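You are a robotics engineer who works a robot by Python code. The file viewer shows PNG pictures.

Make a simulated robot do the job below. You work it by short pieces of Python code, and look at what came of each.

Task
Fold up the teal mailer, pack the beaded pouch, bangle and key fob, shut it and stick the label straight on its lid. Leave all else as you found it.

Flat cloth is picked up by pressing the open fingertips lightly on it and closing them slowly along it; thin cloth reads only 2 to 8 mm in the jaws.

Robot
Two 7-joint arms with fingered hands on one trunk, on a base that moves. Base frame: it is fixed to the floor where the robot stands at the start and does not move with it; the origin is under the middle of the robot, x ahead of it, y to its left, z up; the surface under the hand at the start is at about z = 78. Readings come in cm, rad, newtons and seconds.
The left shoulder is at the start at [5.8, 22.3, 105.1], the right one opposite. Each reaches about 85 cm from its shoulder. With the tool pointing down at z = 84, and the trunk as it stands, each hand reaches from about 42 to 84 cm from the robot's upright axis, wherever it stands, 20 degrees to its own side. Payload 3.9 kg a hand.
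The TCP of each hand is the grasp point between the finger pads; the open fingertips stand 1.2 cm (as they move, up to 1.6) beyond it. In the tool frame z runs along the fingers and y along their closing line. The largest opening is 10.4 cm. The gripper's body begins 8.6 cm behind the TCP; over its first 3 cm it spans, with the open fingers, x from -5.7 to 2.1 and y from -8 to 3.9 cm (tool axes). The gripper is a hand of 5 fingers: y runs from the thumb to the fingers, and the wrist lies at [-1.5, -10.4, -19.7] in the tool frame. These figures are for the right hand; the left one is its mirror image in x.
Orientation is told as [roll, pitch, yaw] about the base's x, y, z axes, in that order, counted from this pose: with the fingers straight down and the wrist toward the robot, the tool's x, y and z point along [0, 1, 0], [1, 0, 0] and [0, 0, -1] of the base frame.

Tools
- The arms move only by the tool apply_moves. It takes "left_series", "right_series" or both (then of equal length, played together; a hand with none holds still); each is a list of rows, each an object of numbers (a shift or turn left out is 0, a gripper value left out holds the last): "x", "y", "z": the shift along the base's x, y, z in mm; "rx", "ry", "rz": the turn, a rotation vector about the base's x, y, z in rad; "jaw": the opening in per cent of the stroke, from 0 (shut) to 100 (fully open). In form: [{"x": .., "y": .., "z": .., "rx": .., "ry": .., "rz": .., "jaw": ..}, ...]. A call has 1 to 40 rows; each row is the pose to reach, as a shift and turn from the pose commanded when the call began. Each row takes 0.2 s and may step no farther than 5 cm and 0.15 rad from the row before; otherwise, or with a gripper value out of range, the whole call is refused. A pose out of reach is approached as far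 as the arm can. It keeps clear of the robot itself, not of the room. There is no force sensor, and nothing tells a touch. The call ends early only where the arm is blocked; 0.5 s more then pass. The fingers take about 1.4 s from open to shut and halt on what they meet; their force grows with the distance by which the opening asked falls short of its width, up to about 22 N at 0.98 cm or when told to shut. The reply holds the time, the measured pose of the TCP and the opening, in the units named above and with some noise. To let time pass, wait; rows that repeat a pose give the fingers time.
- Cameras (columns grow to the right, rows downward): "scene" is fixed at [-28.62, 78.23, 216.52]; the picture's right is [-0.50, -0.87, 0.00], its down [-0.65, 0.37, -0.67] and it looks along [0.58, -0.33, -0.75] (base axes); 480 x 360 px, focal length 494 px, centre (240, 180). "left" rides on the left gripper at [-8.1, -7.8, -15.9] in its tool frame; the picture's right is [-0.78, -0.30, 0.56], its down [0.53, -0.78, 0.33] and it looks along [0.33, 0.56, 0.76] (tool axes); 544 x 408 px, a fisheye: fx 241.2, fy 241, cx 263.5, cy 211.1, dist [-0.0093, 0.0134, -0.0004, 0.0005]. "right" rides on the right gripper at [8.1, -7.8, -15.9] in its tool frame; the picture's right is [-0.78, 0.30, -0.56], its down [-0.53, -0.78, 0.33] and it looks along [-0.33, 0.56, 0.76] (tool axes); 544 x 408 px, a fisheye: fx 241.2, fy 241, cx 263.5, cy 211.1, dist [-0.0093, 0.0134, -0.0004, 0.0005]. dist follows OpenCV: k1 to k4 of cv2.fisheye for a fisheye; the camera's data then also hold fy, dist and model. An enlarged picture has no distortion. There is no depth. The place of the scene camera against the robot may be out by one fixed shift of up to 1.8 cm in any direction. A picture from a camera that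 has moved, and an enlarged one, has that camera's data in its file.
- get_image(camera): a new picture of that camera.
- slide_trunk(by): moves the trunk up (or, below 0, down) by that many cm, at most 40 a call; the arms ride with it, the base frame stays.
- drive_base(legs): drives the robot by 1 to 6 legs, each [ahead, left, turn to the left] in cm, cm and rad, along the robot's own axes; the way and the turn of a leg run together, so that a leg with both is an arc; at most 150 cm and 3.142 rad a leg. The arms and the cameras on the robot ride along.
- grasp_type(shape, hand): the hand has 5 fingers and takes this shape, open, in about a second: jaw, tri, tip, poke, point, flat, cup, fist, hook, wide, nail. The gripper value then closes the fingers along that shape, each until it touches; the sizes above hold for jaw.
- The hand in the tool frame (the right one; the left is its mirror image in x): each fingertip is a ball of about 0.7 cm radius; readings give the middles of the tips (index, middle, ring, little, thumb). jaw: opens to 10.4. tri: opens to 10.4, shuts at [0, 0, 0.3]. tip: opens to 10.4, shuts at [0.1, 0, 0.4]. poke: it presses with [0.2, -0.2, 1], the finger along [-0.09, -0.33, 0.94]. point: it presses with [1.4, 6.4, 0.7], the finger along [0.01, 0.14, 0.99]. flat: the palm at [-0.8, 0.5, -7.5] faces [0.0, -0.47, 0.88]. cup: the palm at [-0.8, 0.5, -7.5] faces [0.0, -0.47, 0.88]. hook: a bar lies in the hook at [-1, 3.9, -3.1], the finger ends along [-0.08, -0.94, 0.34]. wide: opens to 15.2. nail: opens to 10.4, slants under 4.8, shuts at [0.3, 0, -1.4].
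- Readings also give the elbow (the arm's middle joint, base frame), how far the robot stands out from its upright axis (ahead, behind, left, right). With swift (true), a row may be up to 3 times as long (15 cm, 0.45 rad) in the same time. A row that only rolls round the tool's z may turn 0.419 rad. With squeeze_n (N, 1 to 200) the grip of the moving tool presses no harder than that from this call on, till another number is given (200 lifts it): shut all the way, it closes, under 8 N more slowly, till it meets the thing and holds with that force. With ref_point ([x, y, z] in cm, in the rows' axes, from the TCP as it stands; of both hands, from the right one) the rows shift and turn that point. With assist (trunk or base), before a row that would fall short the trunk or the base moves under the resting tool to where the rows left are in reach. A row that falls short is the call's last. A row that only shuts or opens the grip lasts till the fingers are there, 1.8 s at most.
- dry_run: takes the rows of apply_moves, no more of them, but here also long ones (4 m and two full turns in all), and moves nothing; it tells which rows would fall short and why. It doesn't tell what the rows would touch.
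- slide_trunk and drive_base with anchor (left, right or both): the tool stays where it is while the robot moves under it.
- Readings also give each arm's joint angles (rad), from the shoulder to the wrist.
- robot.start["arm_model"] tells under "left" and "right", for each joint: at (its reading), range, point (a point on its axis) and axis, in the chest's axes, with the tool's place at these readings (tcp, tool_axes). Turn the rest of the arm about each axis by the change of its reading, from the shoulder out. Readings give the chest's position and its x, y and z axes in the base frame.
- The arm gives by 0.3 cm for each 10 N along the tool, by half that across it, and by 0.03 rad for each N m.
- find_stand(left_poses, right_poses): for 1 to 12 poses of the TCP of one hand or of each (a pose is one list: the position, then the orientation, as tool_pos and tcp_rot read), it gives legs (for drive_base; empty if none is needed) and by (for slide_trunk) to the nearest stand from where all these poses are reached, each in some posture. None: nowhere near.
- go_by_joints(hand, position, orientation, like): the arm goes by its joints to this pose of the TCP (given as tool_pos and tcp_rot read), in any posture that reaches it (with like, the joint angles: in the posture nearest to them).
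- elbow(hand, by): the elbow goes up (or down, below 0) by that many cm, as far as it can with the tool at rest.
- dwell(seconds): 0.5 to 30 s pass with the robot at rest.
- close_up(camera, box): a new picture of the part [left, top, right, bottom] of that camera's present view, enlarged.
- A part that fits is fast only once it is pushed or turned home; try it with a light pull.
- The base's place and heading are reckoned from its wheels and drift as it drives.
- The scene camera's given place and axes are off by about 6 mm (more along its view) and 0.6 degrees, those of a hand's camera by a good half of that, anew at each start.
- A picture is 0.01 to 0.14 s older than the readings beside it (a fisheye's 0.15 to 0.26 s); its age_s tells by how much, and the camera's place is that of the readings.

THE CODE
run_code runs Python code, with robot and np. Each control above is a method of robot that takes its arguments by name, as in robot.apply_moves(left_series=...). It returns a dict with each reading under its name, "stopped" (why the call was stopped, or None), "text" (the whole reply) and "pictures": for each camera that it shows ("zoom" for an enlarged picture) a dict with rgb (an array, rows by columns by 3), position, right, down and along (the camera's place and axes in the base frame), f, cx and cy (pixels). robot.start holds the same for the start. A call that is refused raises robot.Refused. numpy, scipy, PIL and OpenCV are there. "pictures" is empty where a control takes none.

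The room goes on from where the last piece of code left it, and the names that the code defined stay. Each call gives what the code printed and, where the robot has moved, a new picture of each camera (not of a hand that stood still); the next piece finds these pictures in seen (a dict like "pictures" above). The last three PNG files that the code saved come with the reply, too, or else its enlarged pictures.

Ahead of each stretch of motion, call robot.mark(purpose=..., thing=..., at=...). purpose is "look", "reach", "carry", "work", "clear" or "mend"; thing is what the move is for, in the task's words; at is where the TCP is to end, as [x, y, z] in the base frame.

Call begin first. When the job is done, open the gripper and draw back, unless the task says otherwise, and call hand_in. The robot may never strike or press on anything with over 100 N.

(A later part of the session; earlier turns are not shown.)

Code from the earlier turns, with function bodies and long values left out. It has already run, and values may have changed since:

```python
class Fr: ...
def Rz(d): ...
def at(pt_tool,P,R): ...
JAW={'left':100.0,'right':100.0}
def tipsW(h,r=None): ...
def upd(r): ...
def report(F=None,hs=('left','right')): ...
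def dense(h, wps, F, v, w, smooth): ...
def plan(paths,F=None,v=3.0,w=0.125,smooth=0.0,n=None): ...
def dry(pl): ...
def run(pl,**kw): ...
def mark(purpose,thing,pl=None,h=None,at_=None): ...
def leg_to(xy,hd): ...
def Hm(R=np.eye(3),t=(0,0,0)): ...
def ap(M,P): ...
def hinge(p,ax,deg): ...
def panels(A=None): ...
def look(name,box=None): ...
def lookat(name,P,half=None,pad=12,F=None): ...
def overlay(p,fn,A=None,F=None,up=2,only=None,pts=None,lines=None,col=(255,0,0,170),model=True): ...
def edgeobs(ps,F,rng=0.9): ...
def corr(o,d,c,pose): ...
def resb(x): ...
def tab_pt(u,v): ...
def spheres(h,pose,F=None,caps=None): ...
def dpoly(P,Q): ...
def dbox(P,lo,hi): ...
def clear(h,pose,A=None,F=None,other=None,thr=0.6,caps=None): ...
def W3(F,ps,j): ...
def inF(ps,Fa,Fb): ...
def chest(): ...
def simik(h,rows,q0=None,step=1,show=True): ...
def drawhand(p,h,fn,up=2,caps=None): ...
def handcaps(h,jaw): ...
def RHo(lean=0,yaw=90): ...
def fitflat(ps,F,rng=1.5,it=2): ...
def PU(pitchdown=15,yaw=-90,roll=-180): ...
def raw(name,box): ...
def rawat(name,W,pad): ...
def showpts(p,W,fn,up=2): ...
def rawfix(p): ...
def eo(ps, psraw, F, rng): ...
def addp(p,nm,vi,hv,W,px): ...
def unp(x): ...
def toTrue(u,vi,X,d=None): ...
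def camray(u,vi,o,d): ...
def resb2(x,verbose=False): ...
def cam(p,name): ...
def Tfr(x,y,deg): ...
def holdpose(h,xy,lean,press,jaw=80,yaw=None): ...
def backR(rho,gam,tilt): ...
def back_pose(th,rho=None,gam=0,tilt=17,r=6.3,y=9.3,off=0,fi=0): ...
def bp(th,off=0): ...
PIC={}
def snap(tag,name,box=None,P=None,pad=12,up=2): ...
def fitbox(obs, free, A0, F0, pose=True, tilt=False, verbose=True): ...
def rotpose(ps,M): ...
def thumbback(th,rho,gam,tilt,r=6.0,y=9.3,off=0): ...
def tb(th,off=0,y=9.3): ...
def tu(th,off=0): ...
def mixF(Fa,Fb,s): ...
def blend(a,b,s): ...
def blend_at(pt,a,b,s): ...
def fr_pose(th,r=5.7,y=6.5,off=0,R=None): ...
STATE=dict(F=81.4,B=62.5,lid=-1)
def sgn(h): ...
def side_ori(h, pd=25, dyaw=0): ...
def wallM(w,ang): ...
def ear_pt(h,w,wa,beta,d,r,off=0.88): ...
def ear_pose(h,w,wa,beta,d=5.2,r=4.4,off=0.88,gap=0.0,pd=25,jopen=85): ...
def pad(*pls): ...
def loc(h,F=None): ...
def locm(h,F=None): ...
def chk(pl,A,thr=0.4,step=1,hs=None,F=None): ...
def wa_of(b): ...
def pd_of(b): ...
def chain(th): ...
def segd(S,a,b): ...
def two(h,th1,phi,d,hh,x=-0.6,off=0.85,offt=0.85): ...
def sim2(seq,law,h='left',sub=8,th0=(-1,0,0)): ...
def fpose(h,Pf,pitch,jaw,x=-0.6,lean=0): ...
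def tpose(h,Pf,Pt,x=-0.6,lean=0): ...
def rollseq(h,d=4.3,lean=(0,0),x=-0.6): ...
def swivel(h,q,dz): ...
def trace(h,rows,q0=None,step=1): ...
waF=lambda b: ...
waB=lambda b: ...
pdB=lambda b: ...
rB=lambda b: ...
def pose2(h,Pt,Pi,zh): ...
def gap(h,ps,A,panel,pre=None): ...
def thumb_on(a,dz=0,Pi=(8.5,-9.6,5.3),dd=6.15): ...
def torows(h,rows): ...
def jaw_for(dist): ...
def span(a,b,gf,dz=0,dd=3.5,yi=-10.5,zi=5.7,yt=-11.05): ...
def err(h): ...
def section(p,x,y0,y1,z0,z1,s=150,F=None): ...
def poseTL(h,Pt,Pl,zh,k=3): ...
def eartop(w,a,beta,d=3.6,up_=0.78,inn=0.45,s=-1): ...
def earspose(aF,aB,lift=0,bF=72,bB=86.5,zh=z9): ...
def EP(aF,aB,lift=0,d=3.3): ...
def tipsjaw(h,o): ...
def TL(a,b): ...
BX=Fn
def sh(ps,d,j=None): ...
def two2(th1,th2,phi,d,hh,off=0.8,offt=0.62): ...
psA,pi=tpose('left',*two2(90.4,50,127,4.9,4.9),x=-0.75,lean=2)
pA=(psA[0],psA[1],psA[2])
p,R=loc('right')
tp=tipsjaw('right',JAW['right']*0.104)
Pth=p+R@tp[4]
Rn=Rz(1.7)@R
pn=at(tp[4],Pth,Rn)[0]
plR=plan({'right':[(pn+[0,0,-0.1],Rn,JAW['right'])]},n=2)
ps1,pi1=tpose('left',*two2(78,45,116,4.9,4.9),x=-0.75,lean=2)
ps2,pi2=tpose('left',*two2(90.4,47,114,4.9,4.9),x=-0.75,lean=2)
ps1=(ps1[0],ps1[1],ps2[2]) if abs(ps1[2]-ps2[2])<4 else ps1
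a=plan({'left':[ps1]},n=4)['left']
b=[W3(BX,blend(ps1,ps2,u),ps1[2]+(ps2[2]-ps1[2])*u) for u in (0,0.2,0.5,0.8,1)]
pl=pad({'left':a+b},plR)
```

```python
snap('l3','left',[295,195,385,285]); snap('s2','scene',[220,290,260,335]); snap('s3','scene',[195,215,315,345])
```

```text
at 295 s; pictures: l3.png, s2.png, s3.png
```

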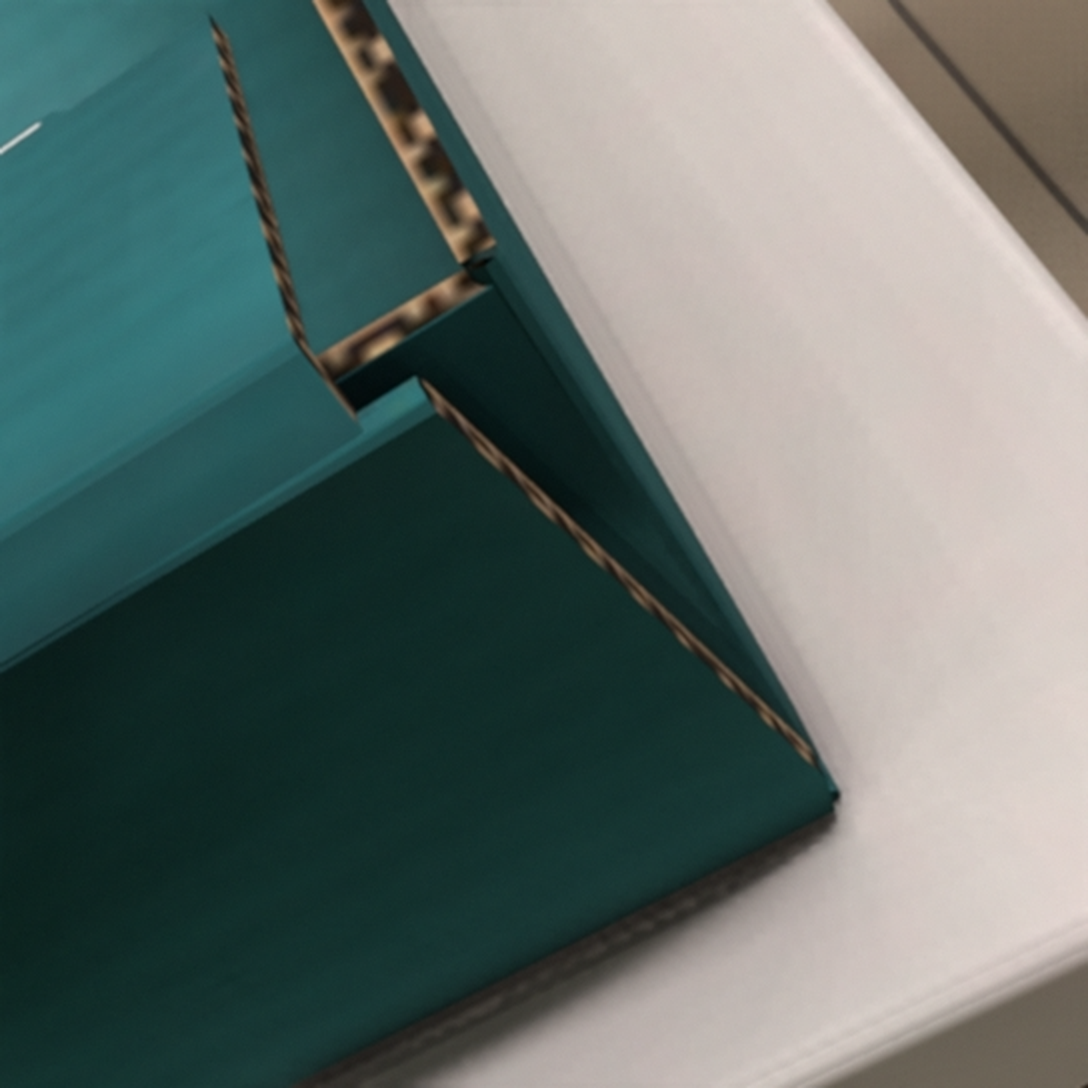

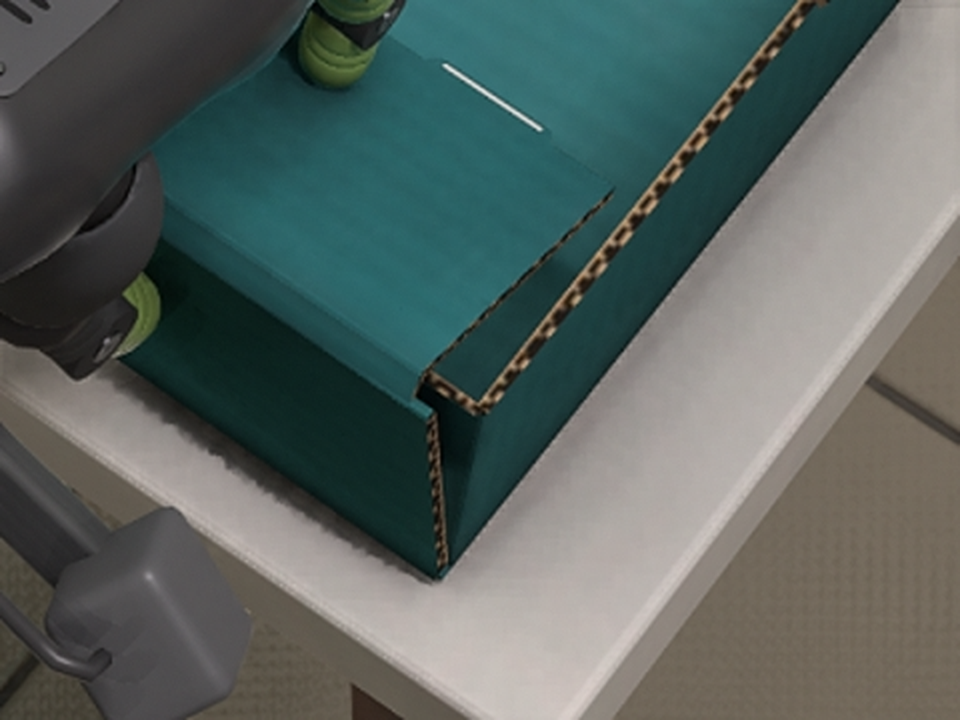

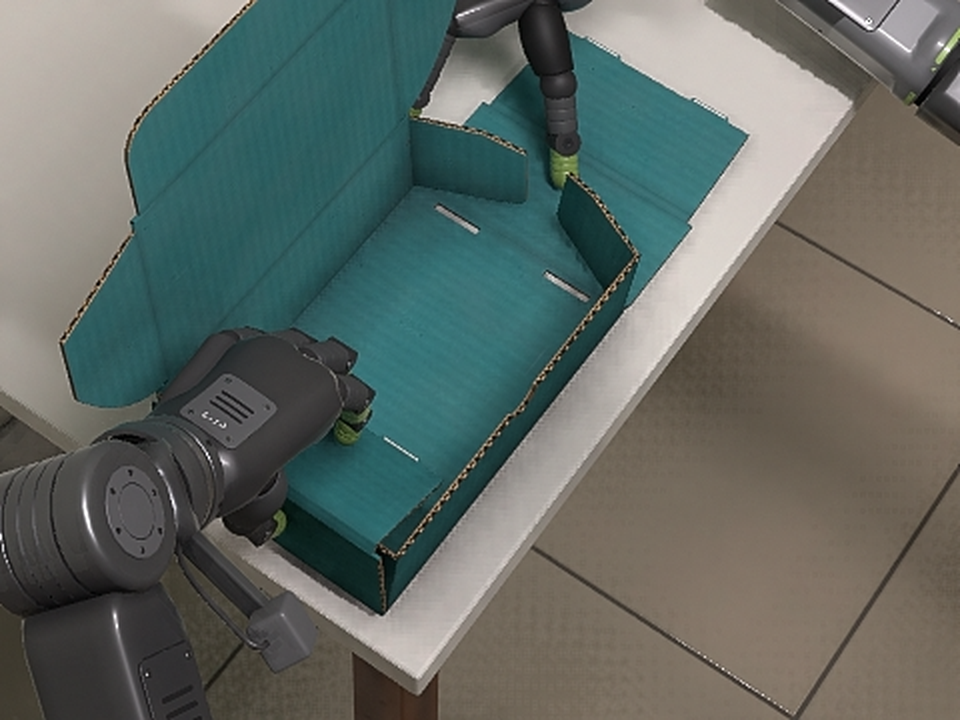

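```python
obs=[('l3','oL',3,428,395),('l3','oL',0,836,800),('l3','F',2,478,252),('l3','iL',0,300,347),('l3','iL',11,215,25),
 ('s2','oL',3,432,413),('s2','oL',0,441,576),('s2','F',2,480,408),('s2','iL',0,424,370),('s2','iL',11,613,190),
 ('s3','F',6,636,258),('s3','B',3,411,117),('s3','lid',2,133,222),('s3','dL',5,62,341),('s3','iR',11,748,135),('s3','eBR',3,526,154),('s3','eFR',3,570,176),
 ('r0','F',6,160,535),('r0','F',0,266,633),('r0','B',3,537,352),('r0','iL',11,224,394),('r0','iL',2,405,313),('r0','eBR',3,417,492),('r0','eFR',3,338,530)]
A,Fn=fitbox(obs,['F','B','lid','eFR','eBR','oL','sL','iL'],dict(STATE,oL=89,sL=47,iL=70,F=85,B=87,lid=0,eBR=68),BX)
print(Fn.l(tipsW('left')).round(2)); print(Fn.l(tipsW('right')).round(2))
overlay(PIC['l3'],'o0.png',A,Fn); overlay(PIC['s2'],'o1.png',A,Fn)
```

```text
l3 oL 3 0.16;  l3 oL 0 0.06;  l3 F 2 0.18;  l3 iL 0 0.1;  l3 iL 11 0.09;  s2 oL 3 0.08;  s2 oL 0 0.21;  s2 F 2 0.06;  s2 iL 0 0.14;  s2 iL 11 0.12;  s3 F 6 0.32;  s3 B 3 0.28;  s3 lid 2 0.17;  s3 dL 5 0.25;  s3 iR 11 0.24;  s3 eBR 3 0.06;  s3 eFR 3 0.24;  r0 F 6 0.21;  r0 F 0 0.07;  r0 B 3 0.09;  r0 iL 11 0.03;  r0 iL 2 0.11;  r0 eBR 3 0.1;  r0 eFR 3 0.13;
pose in T [ 10.97 -13.36  -0.05] -0.6 tilt [ 0. -0.] {'F': np.float64(84.2), 'B': np.float64(87.7), 'lid': np.float64(-1.4), 'eFR': np.float64(66.1), 'eBR': np.float64(67.9), 'oL': np.float64(86.5), 'sL': np.float64(35.8), 'iL': np.float64(84.2)}
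[[-1.56  6.61  6.19]
 [ 0.16  6.59  6.16]
 [ 1.85  6.95  6.56]
 [ 3.32  7.13  7.84]
 [-1.03 12.48  4.61]]
[[  8.57  -9.76   3.86]
 [  9.69 -10.09   2.74]
 [ 10.73 -10.98   1.79]
 [ 12.1  -13.05   1.72]
 [  0.17 -16.7    1.15]]
at 295 s; pictures: o0.png, o1.png
```

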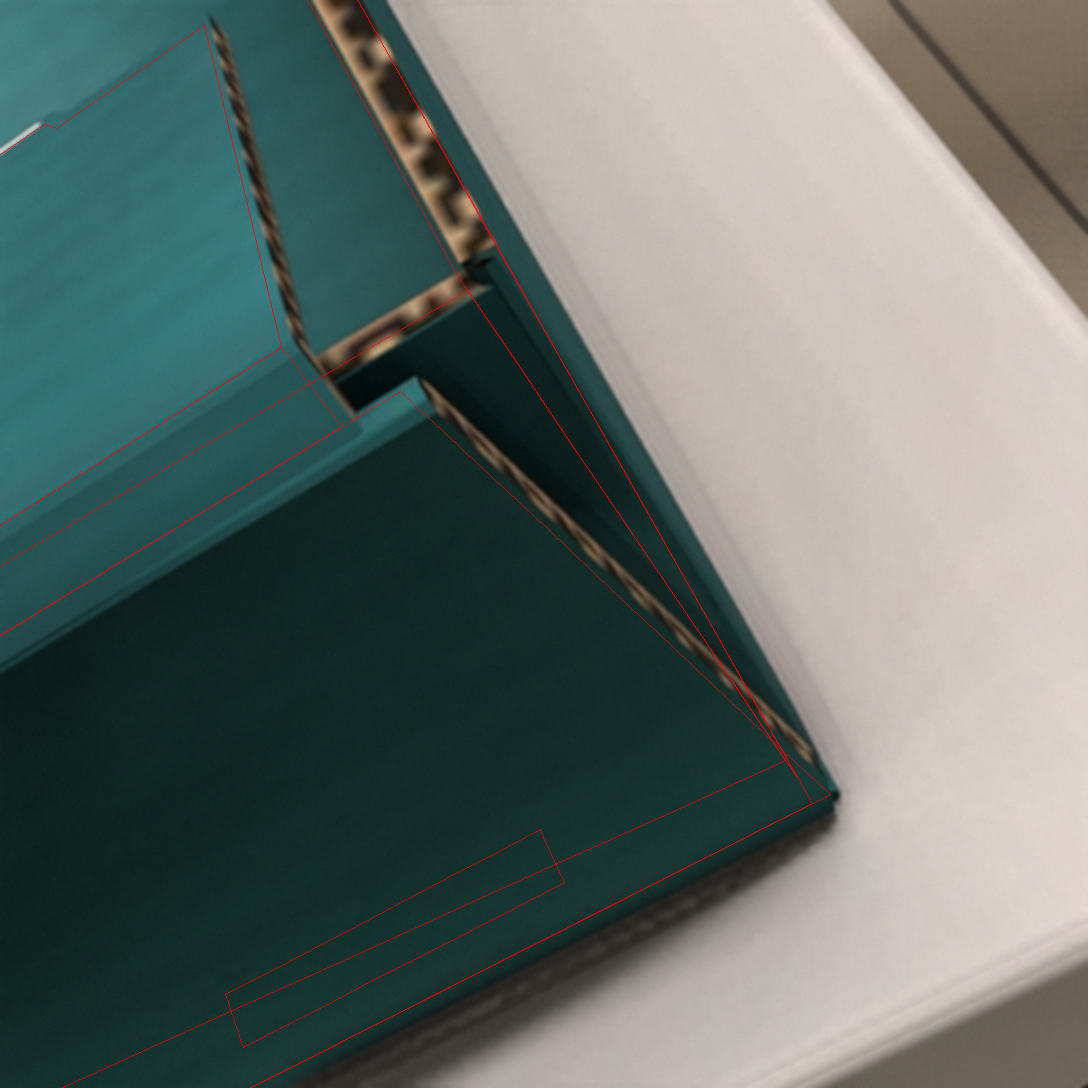

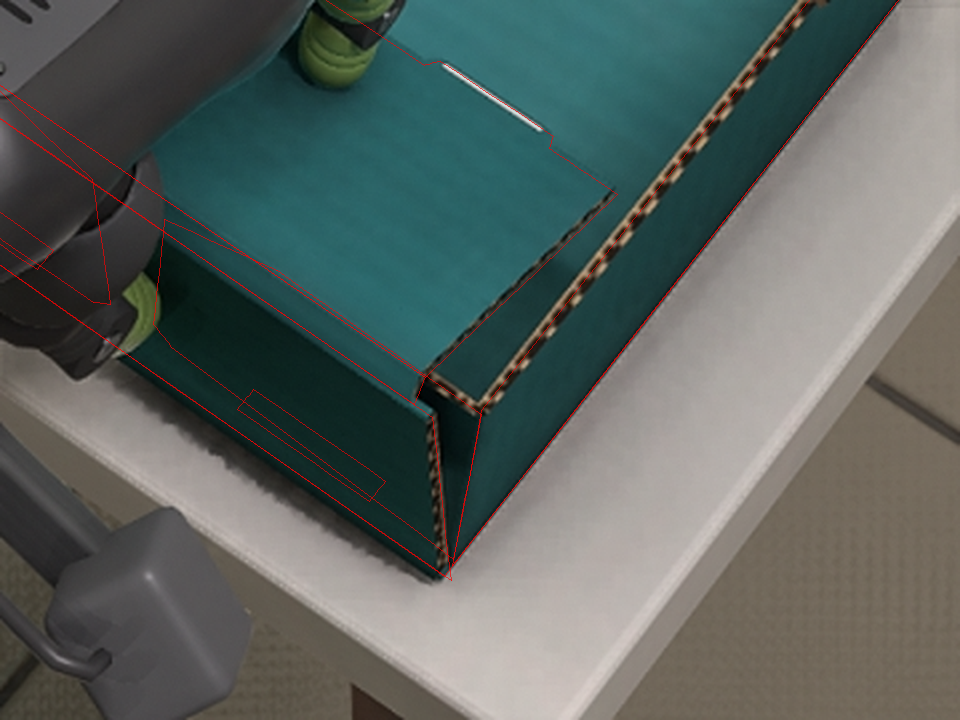

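```python
BX=Fn; STATE.update(A)
def LP(t1,t2,phi,d,hh,**k): return tpose('left',*two2(t1,t2,phi,d,hh,**k),x=-0.75,lean=2)[0]
ws=[LP(91,36,119,4.7,4.8),LP(91,43,134,4.7,4.6),LP(91,49,148,4.7,4.3)]
for w_ in ws: print(w_[0].round(2),round(w_[2],1))
print(loc('left')[0].round(2),JAW['left'])
pl=plan({'left':ws},v=0.5,w=0.055); print(len(pl['left']))
mark('work','teal mailer left inner wall',pl)
r=run(pl,squeeze_n=7); report()
snap('l3','left',[290,190,380,280]); snap('s3','scene',[195,215,315,345]); snap('r0','right',[80,100,230,250])
```

```text
[-1.01  9.38  5.86] 40.1
[-1.01  9.59  5.19] 33.7
[-1.01  9.93  4.59] 26.5
[-0.93  9.5   6.05] 44.070740295839734
7
t 296.6 stopped None
left tcp [-0.94  9.88  4.51] err [ 0.07 -0.04 -0.08] [ 0.004 -0.001  0.001] open 2.57 jaw q [ 1.14  0.45 -0.72  1.61  1.39 -1.59 -0.71] elbow [-21.  37.  11.]
   tips [[-1.48, 8.07, 4.07], [0.13, 8.01, 3.99], [1.9, 8.26, 4.51], [3.27, 8.01, 5.78], [-0.95, 11.91, 4.24]]
right tcp [  4.89 -13.5    2.46] err [0.1  0.08 0.46] [-0.008  0.008 -0.007] open 10.17 wide q [ 0.86  0.42 -0.18  1.16  1.64 -1.49 -0.36] elbow [-25. -33.   5.]
   tips [[8.83, -9.52, 4.19], [9.78, -10.09, 2.87], [10.81, -10.98, 1.91], [12.18, -13.05, 1.84], [0.19, -16.71, 1.11]]
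at 297 s; pictures: scene, left, l3.png, s3.png, r0.png
```

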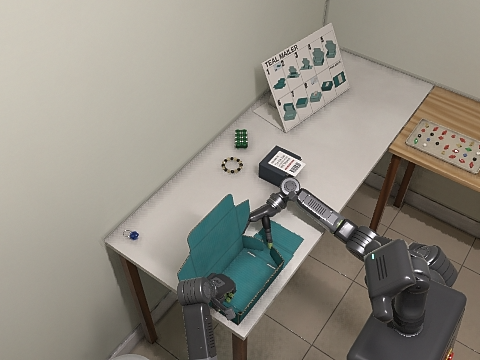

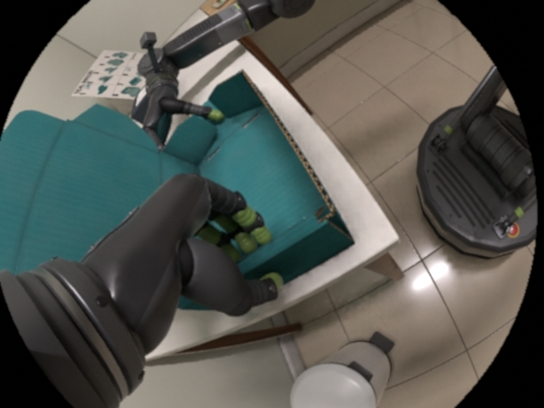

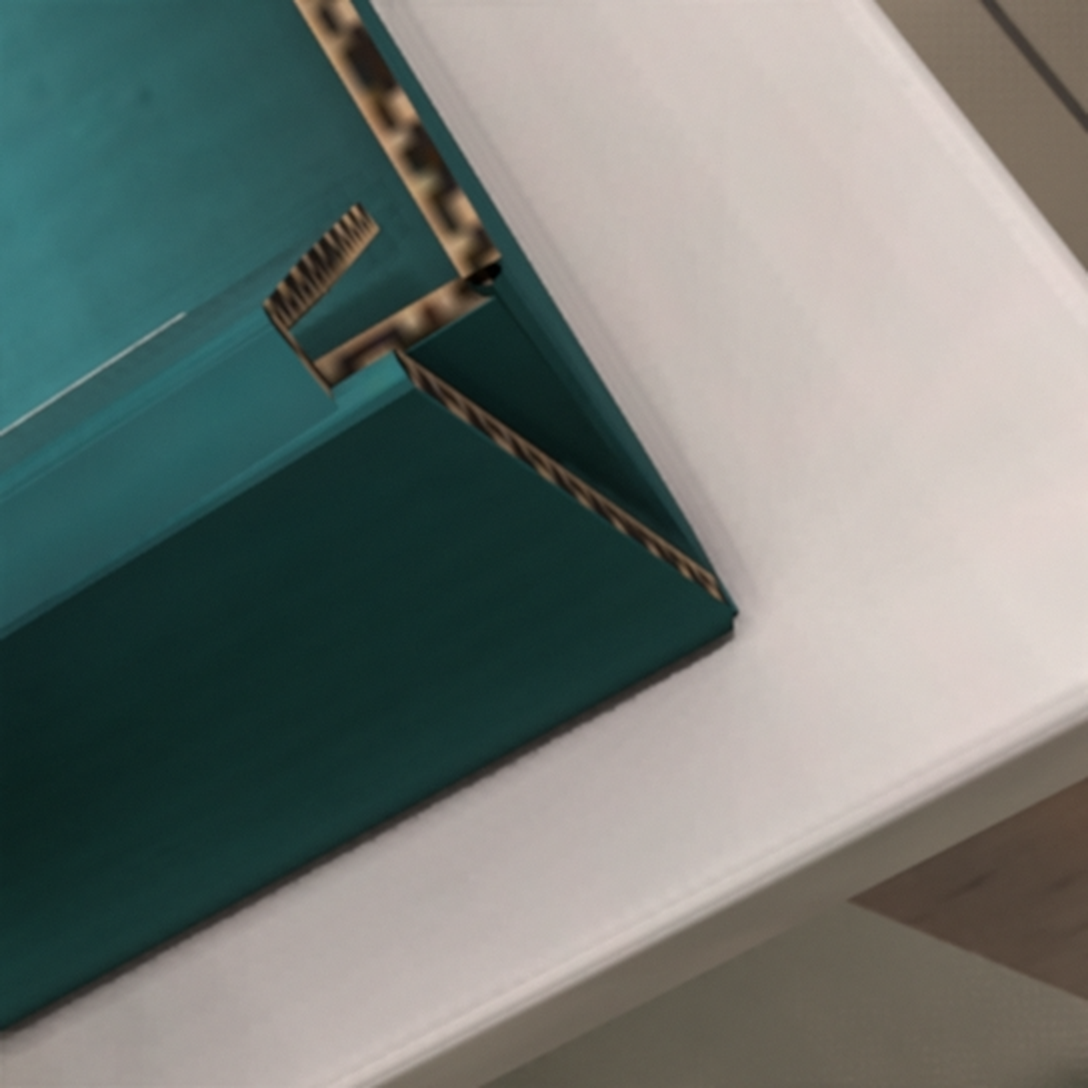

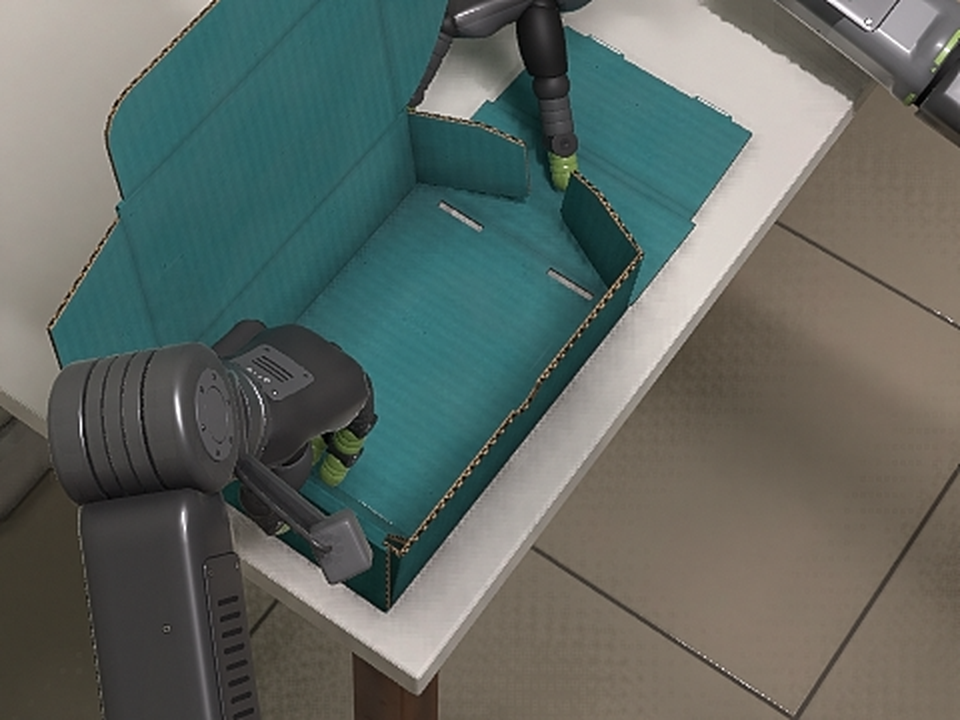

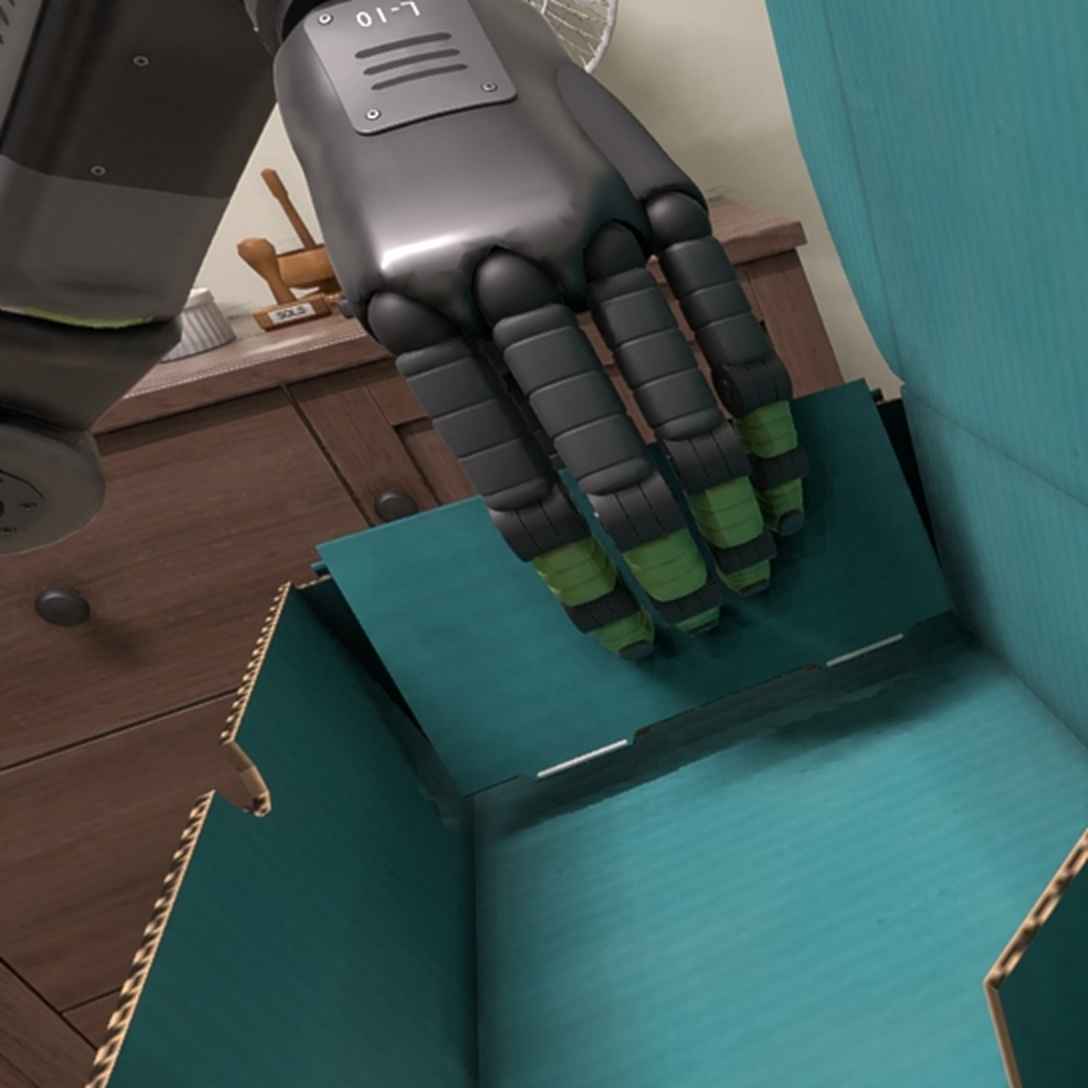

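```python
o=BX.w(np.array([0,-0.22,0])); BX=Fr(o[0],o[1],BX.a,BX.o[2])
p,R=loc('right'); tp=tipsjaw('right',JAW['right']*0.104); Pth=p+R@tp[4]
Rn=Rz(1.5)@R; pn=at(tp[4],Pth,Rn)[0]
plR=plan({'right':[(pn,Rn,JAW['right'])]},n=1)
mark('work','teal mailer back wall',plR); r=run(plR)
ws=[LP(90,58,162,4.7,3.9),LP(90,70,174,4.7,3.5)]
for w_ in ws: print(w_[0].round(2),round(w_[2],1),clear('left',W3(BX,w_[:2],w_[2]),dict(STATE,oL=90,sL=70,iL=104),thr=0.3))
print(loc('left')[0].round(2),JAW['left'])
pl=plan({'left':ws},v=0.5,w=0.06); print(len(pl['left']))
mark('work','teal mailer left inner wall',pl)
r=run(pl,squeeze_n=8); report()
snap('l3','left',[280,190,380,290]); snap('s3','scene',[195,215,315,345]); snap('r0','right',[80,100,230,250])
```

```text
[-1.01 10.42  4.05] 18.2 ['eFL:td -0.0', 'oL:td -0.3']
[-1.01 10.84  3.61] 10.0 ['eFL:td -0.0', 'oL:td -0.3', 'iL:f0d -0.1']
[-1.01 10.15  4.59] 26.523868544031696
4
t 298.9 stopped None
left tcp [-1.06 10.68  3.68] err [-0.04 -0.16  0.08] [ 0.005 -0.002 -0.004] open 1.93 jaw q [ 1.19  0.42 -0.8   1.6   1.31 -1.66 -0.67] elbow [-20.  37.  12.]
   tips [[-1.62, 9.54, 3.22], [0.05, 9.38, 3.13], [1.6, 9.3, 3.48], [3.15, 9.12, 4.86], [-1.14, 12.12, 3.94]]
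right tcp [  4.79 -13.15   2.25] err [0.08 0.09 0.25] [-0.005  0.007 -0.012] open 9.63 wide q [ 0.87  0.41 -0.18  1.14  1.65 -1.51 -0.38] elbow [-25. -33.   5.]
   tips [[7.96, -9.48, 3.69], [9.59, -9.64, 2.67], [10.65, -10.51, 1.71], [12.06, -12.55, 1.63], [0.13, -16.84, 0.9]]
at 299 s; pictures: scene, right, left, l3.png, s3.png, r0.png
```

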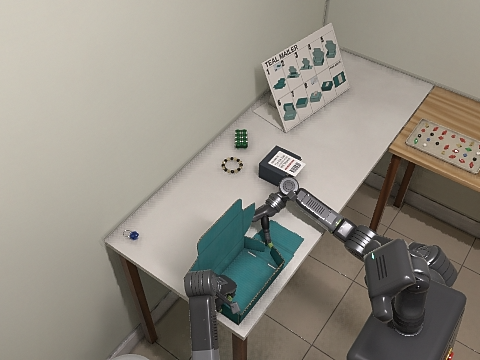

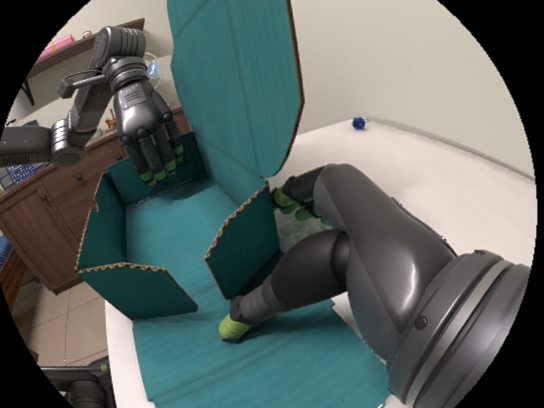

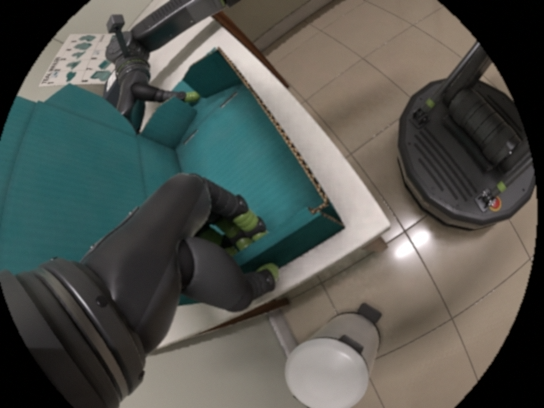

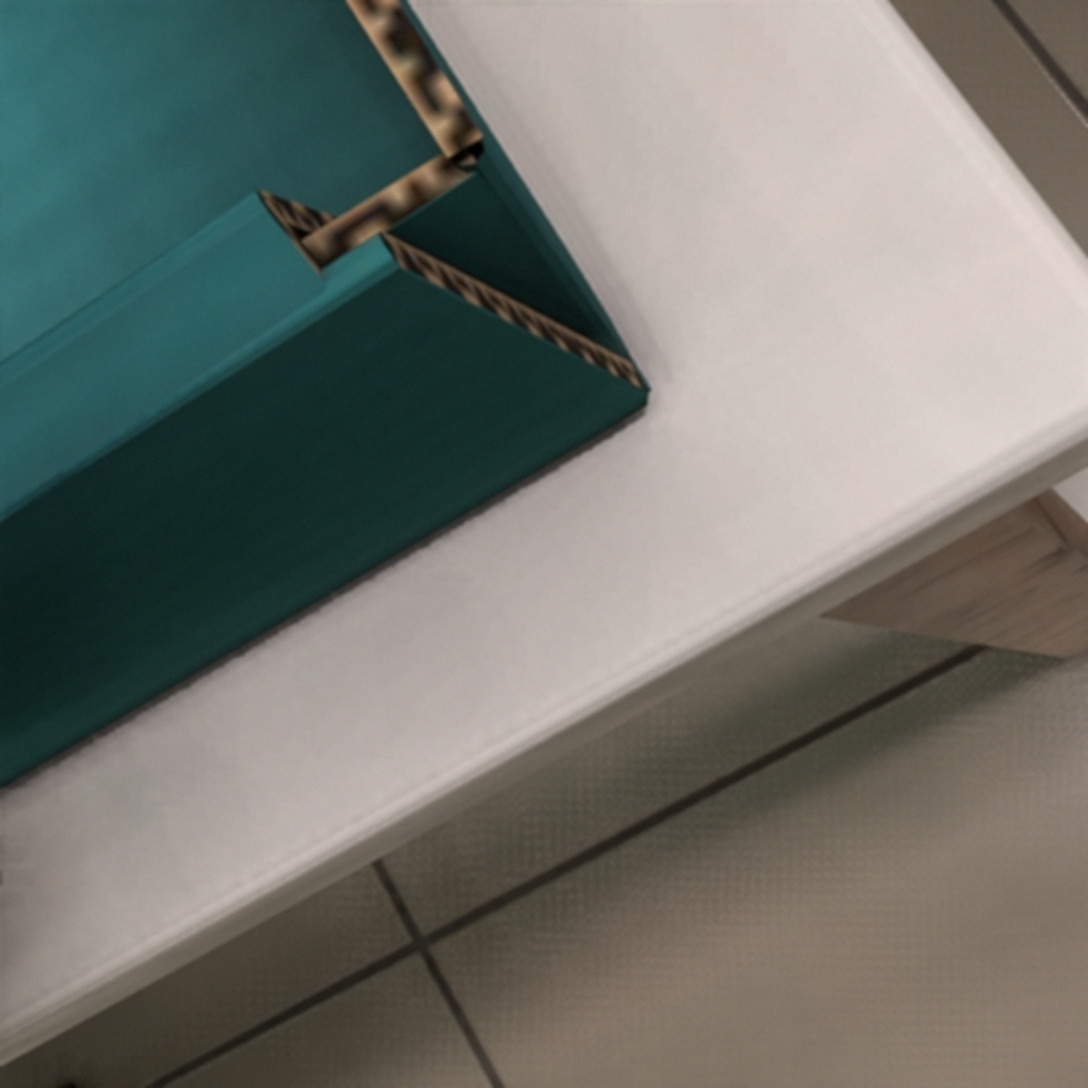

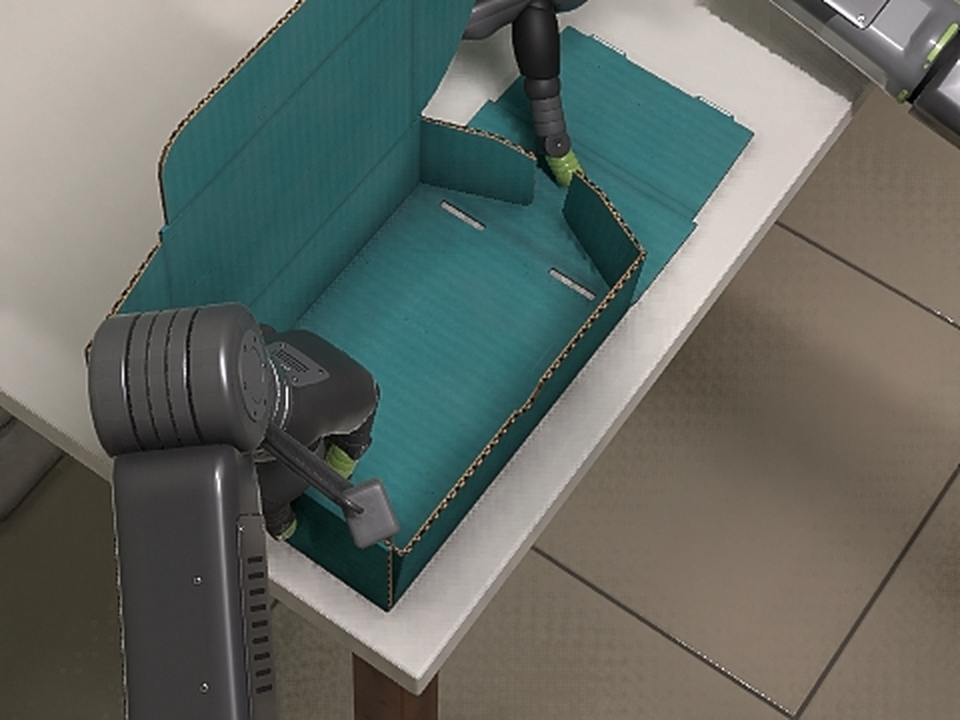

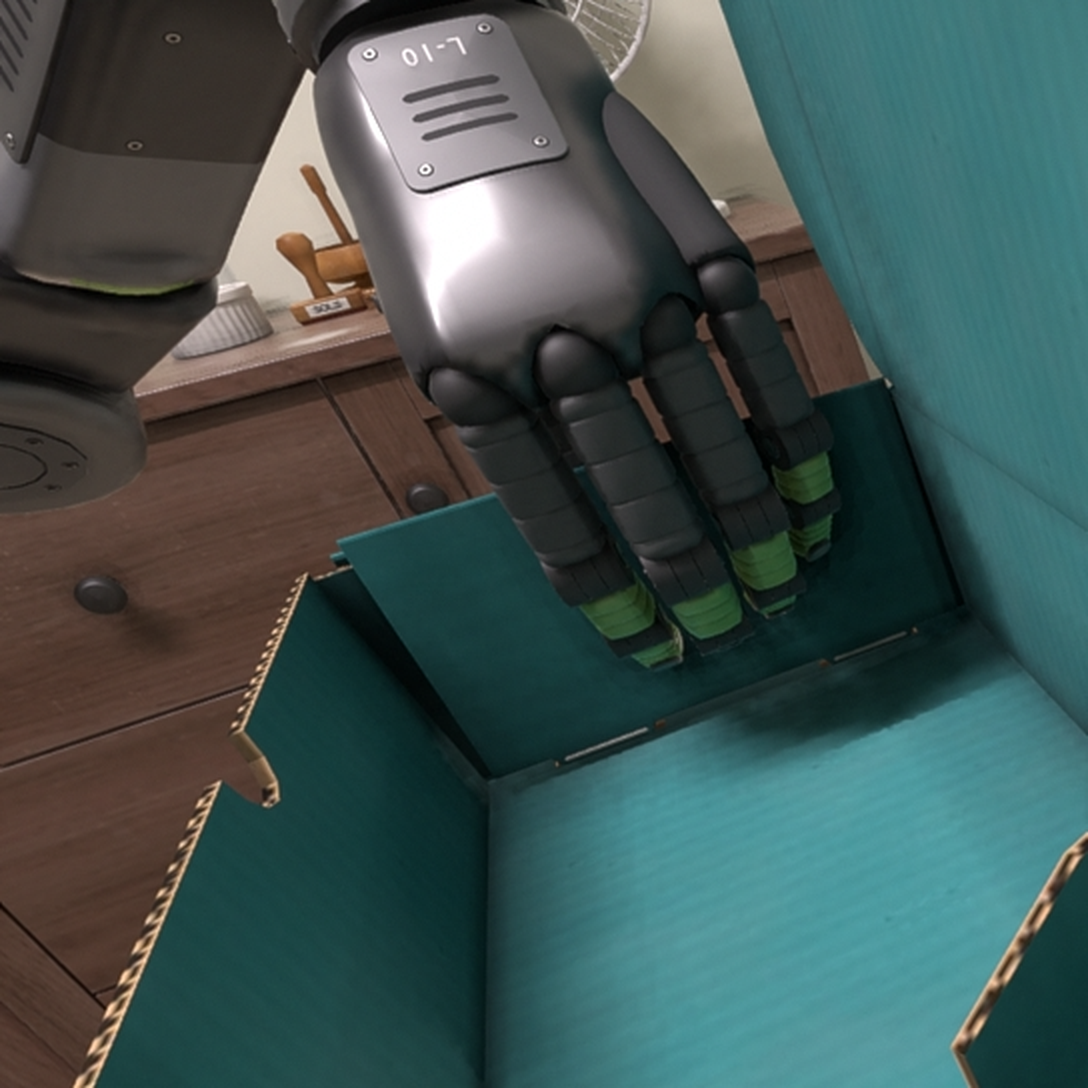

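```python
ps=LP(90,80,180,4.6,3.5); print(ps[0].round(2),ps[2])
pl=plan({'left':[(ps[0]+[0,0.1,0],ps[1],0)]},n=3); pl['left']+=[pl['left'][-1]]
mark('work','teal mailer left inner wall',pl)
r=run(pl,squeeze_n=200); report()
snap('l3','left',[270,180,370,280]); snap('s3','scene',[195,215,315,345]); snap('r0','right',[95,125,215,225])
```

```text
[-1.01 11.04  3.54] 6.066330096963613
t 300.6 stopped None
left tcp [-0.88 10.95  3.54] err [ 0.13 -0.19  0.  ] [ 0.002 -0.002 -0.006] open 0.98 jaw q [ 1.23  0.4  -0.85  1.59  1.27 -1.71 -0.65] elbow [-19.  36.  13.]
   tips [[-1.58, 10.14, 2.97], [0.27, 10.11, 3.09], [1.89, 9.92, 3.5], [3.38, 9.79, 4.69], [-0.96, 11.98, 3.66]]
right tcp [  4.77 -13.18   2.28] err [0.06 0.06 0.28] [-0.007  0.008 -0.009] open 9.6 wide q [ 0.88  0.41 -0.18  1.13  1.65 -1.51 -0.38] elbow [-25. -33.   5.]
   tips [[7.98, -9.65, 3.68], [9.57, -9.65, 2.69], [10.63, -10.52, 1.73], [12.05, -12.56, 1.66], [0.06, -16.96, 1.05]]
at 301 s; pictures: scene, left, l3.png, s3.png, r0.png
```

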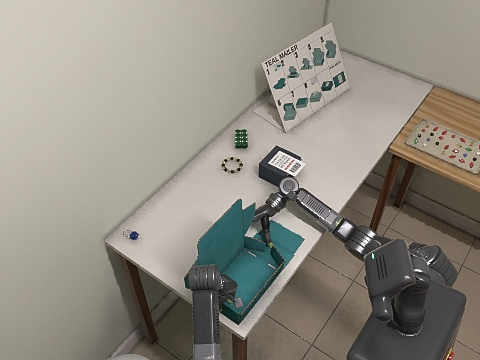

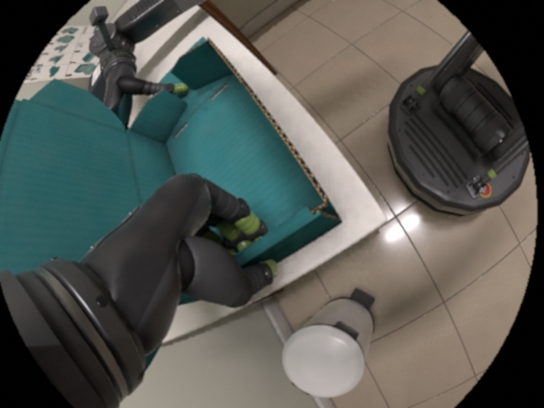

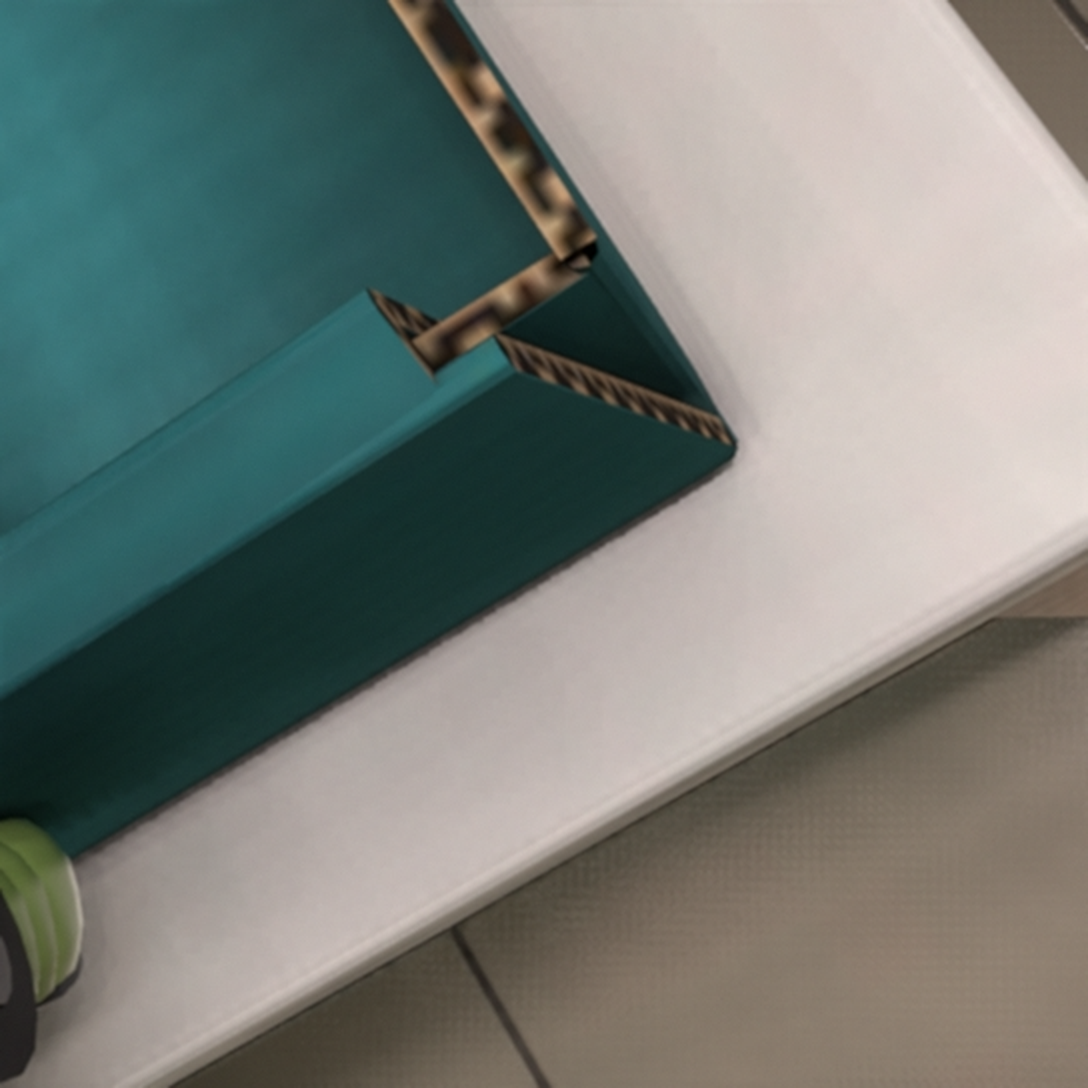

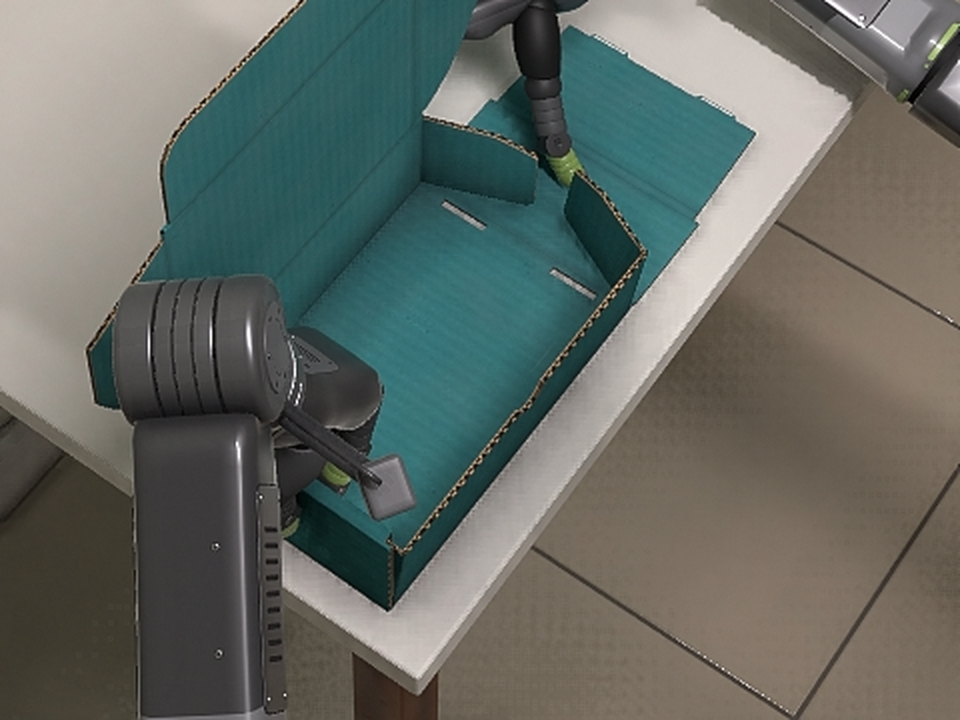

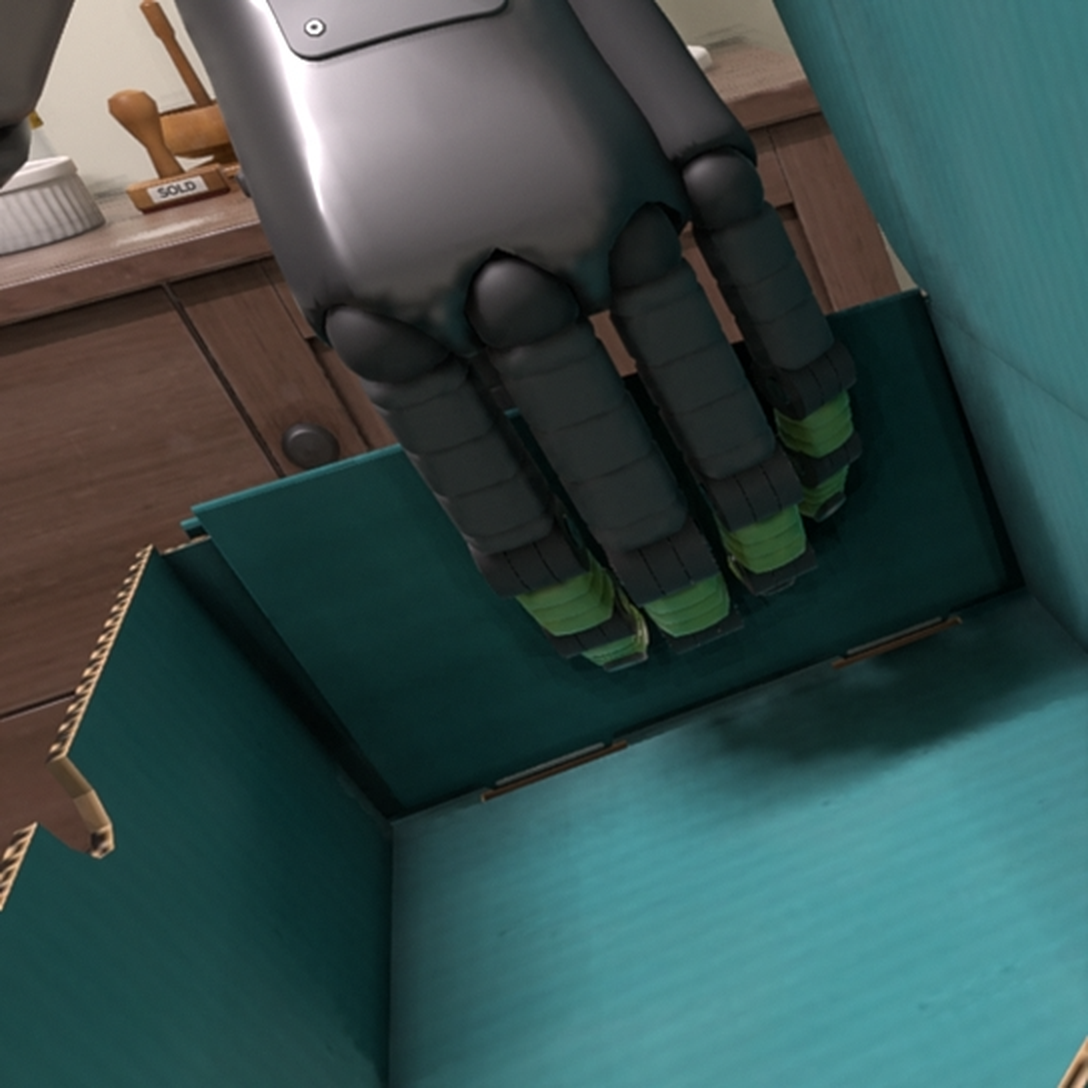

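```python
p,R=loc('left')
pl=plan({'left':[(p+[0,0,-0.95],R,0)]},n=3)
mark('work','teal mailer left inner wall',pl)
r=run(pl); report()
snap('l3','left',[270,180,370,280]); snap('s3','scene',[225,295,255,330]); snap('r0','right',[95,125,215,225])
```

```text
t 301.7 stopped None
left tcp [-0.92 10.82  3.26] err [ 0.09 -0.32  0.67] [ 0.001 -0.007 -0.005] open 1.04 jaw q [ 1.22  0.4  -0.85  1.58  1.26 -1.7  -0.66] elbow [-19.  36.  13.]
   tips [[-1.5, 10.14, 2.85], [0.23, 9.99, 2.82], [1.86, 9.89, 3.34], [3.34, 9.66, 4.43], [-0.97, 11.88, 3.38]]
right tcp [  4.66 -13.25   2.43] err [-0.05 -0.01  0.43] [-0.006  0.007 -0.01 ] open 9.69 wide q [ 0.88  0.41 -0.18  1.13  1.64 -1.51 -0.38] elbow [-25. -33.   5.]
   tips [[7.78, -9.64, 3.81], [9.46, -9.72, 2.85], [10.52, -10.59, 1.89], [11.93, -12.63, 1.81], [-0.03, -16.89, 1.08]]
at 302 s; pictures: scene, l3.png, s3.png, r0.png
```

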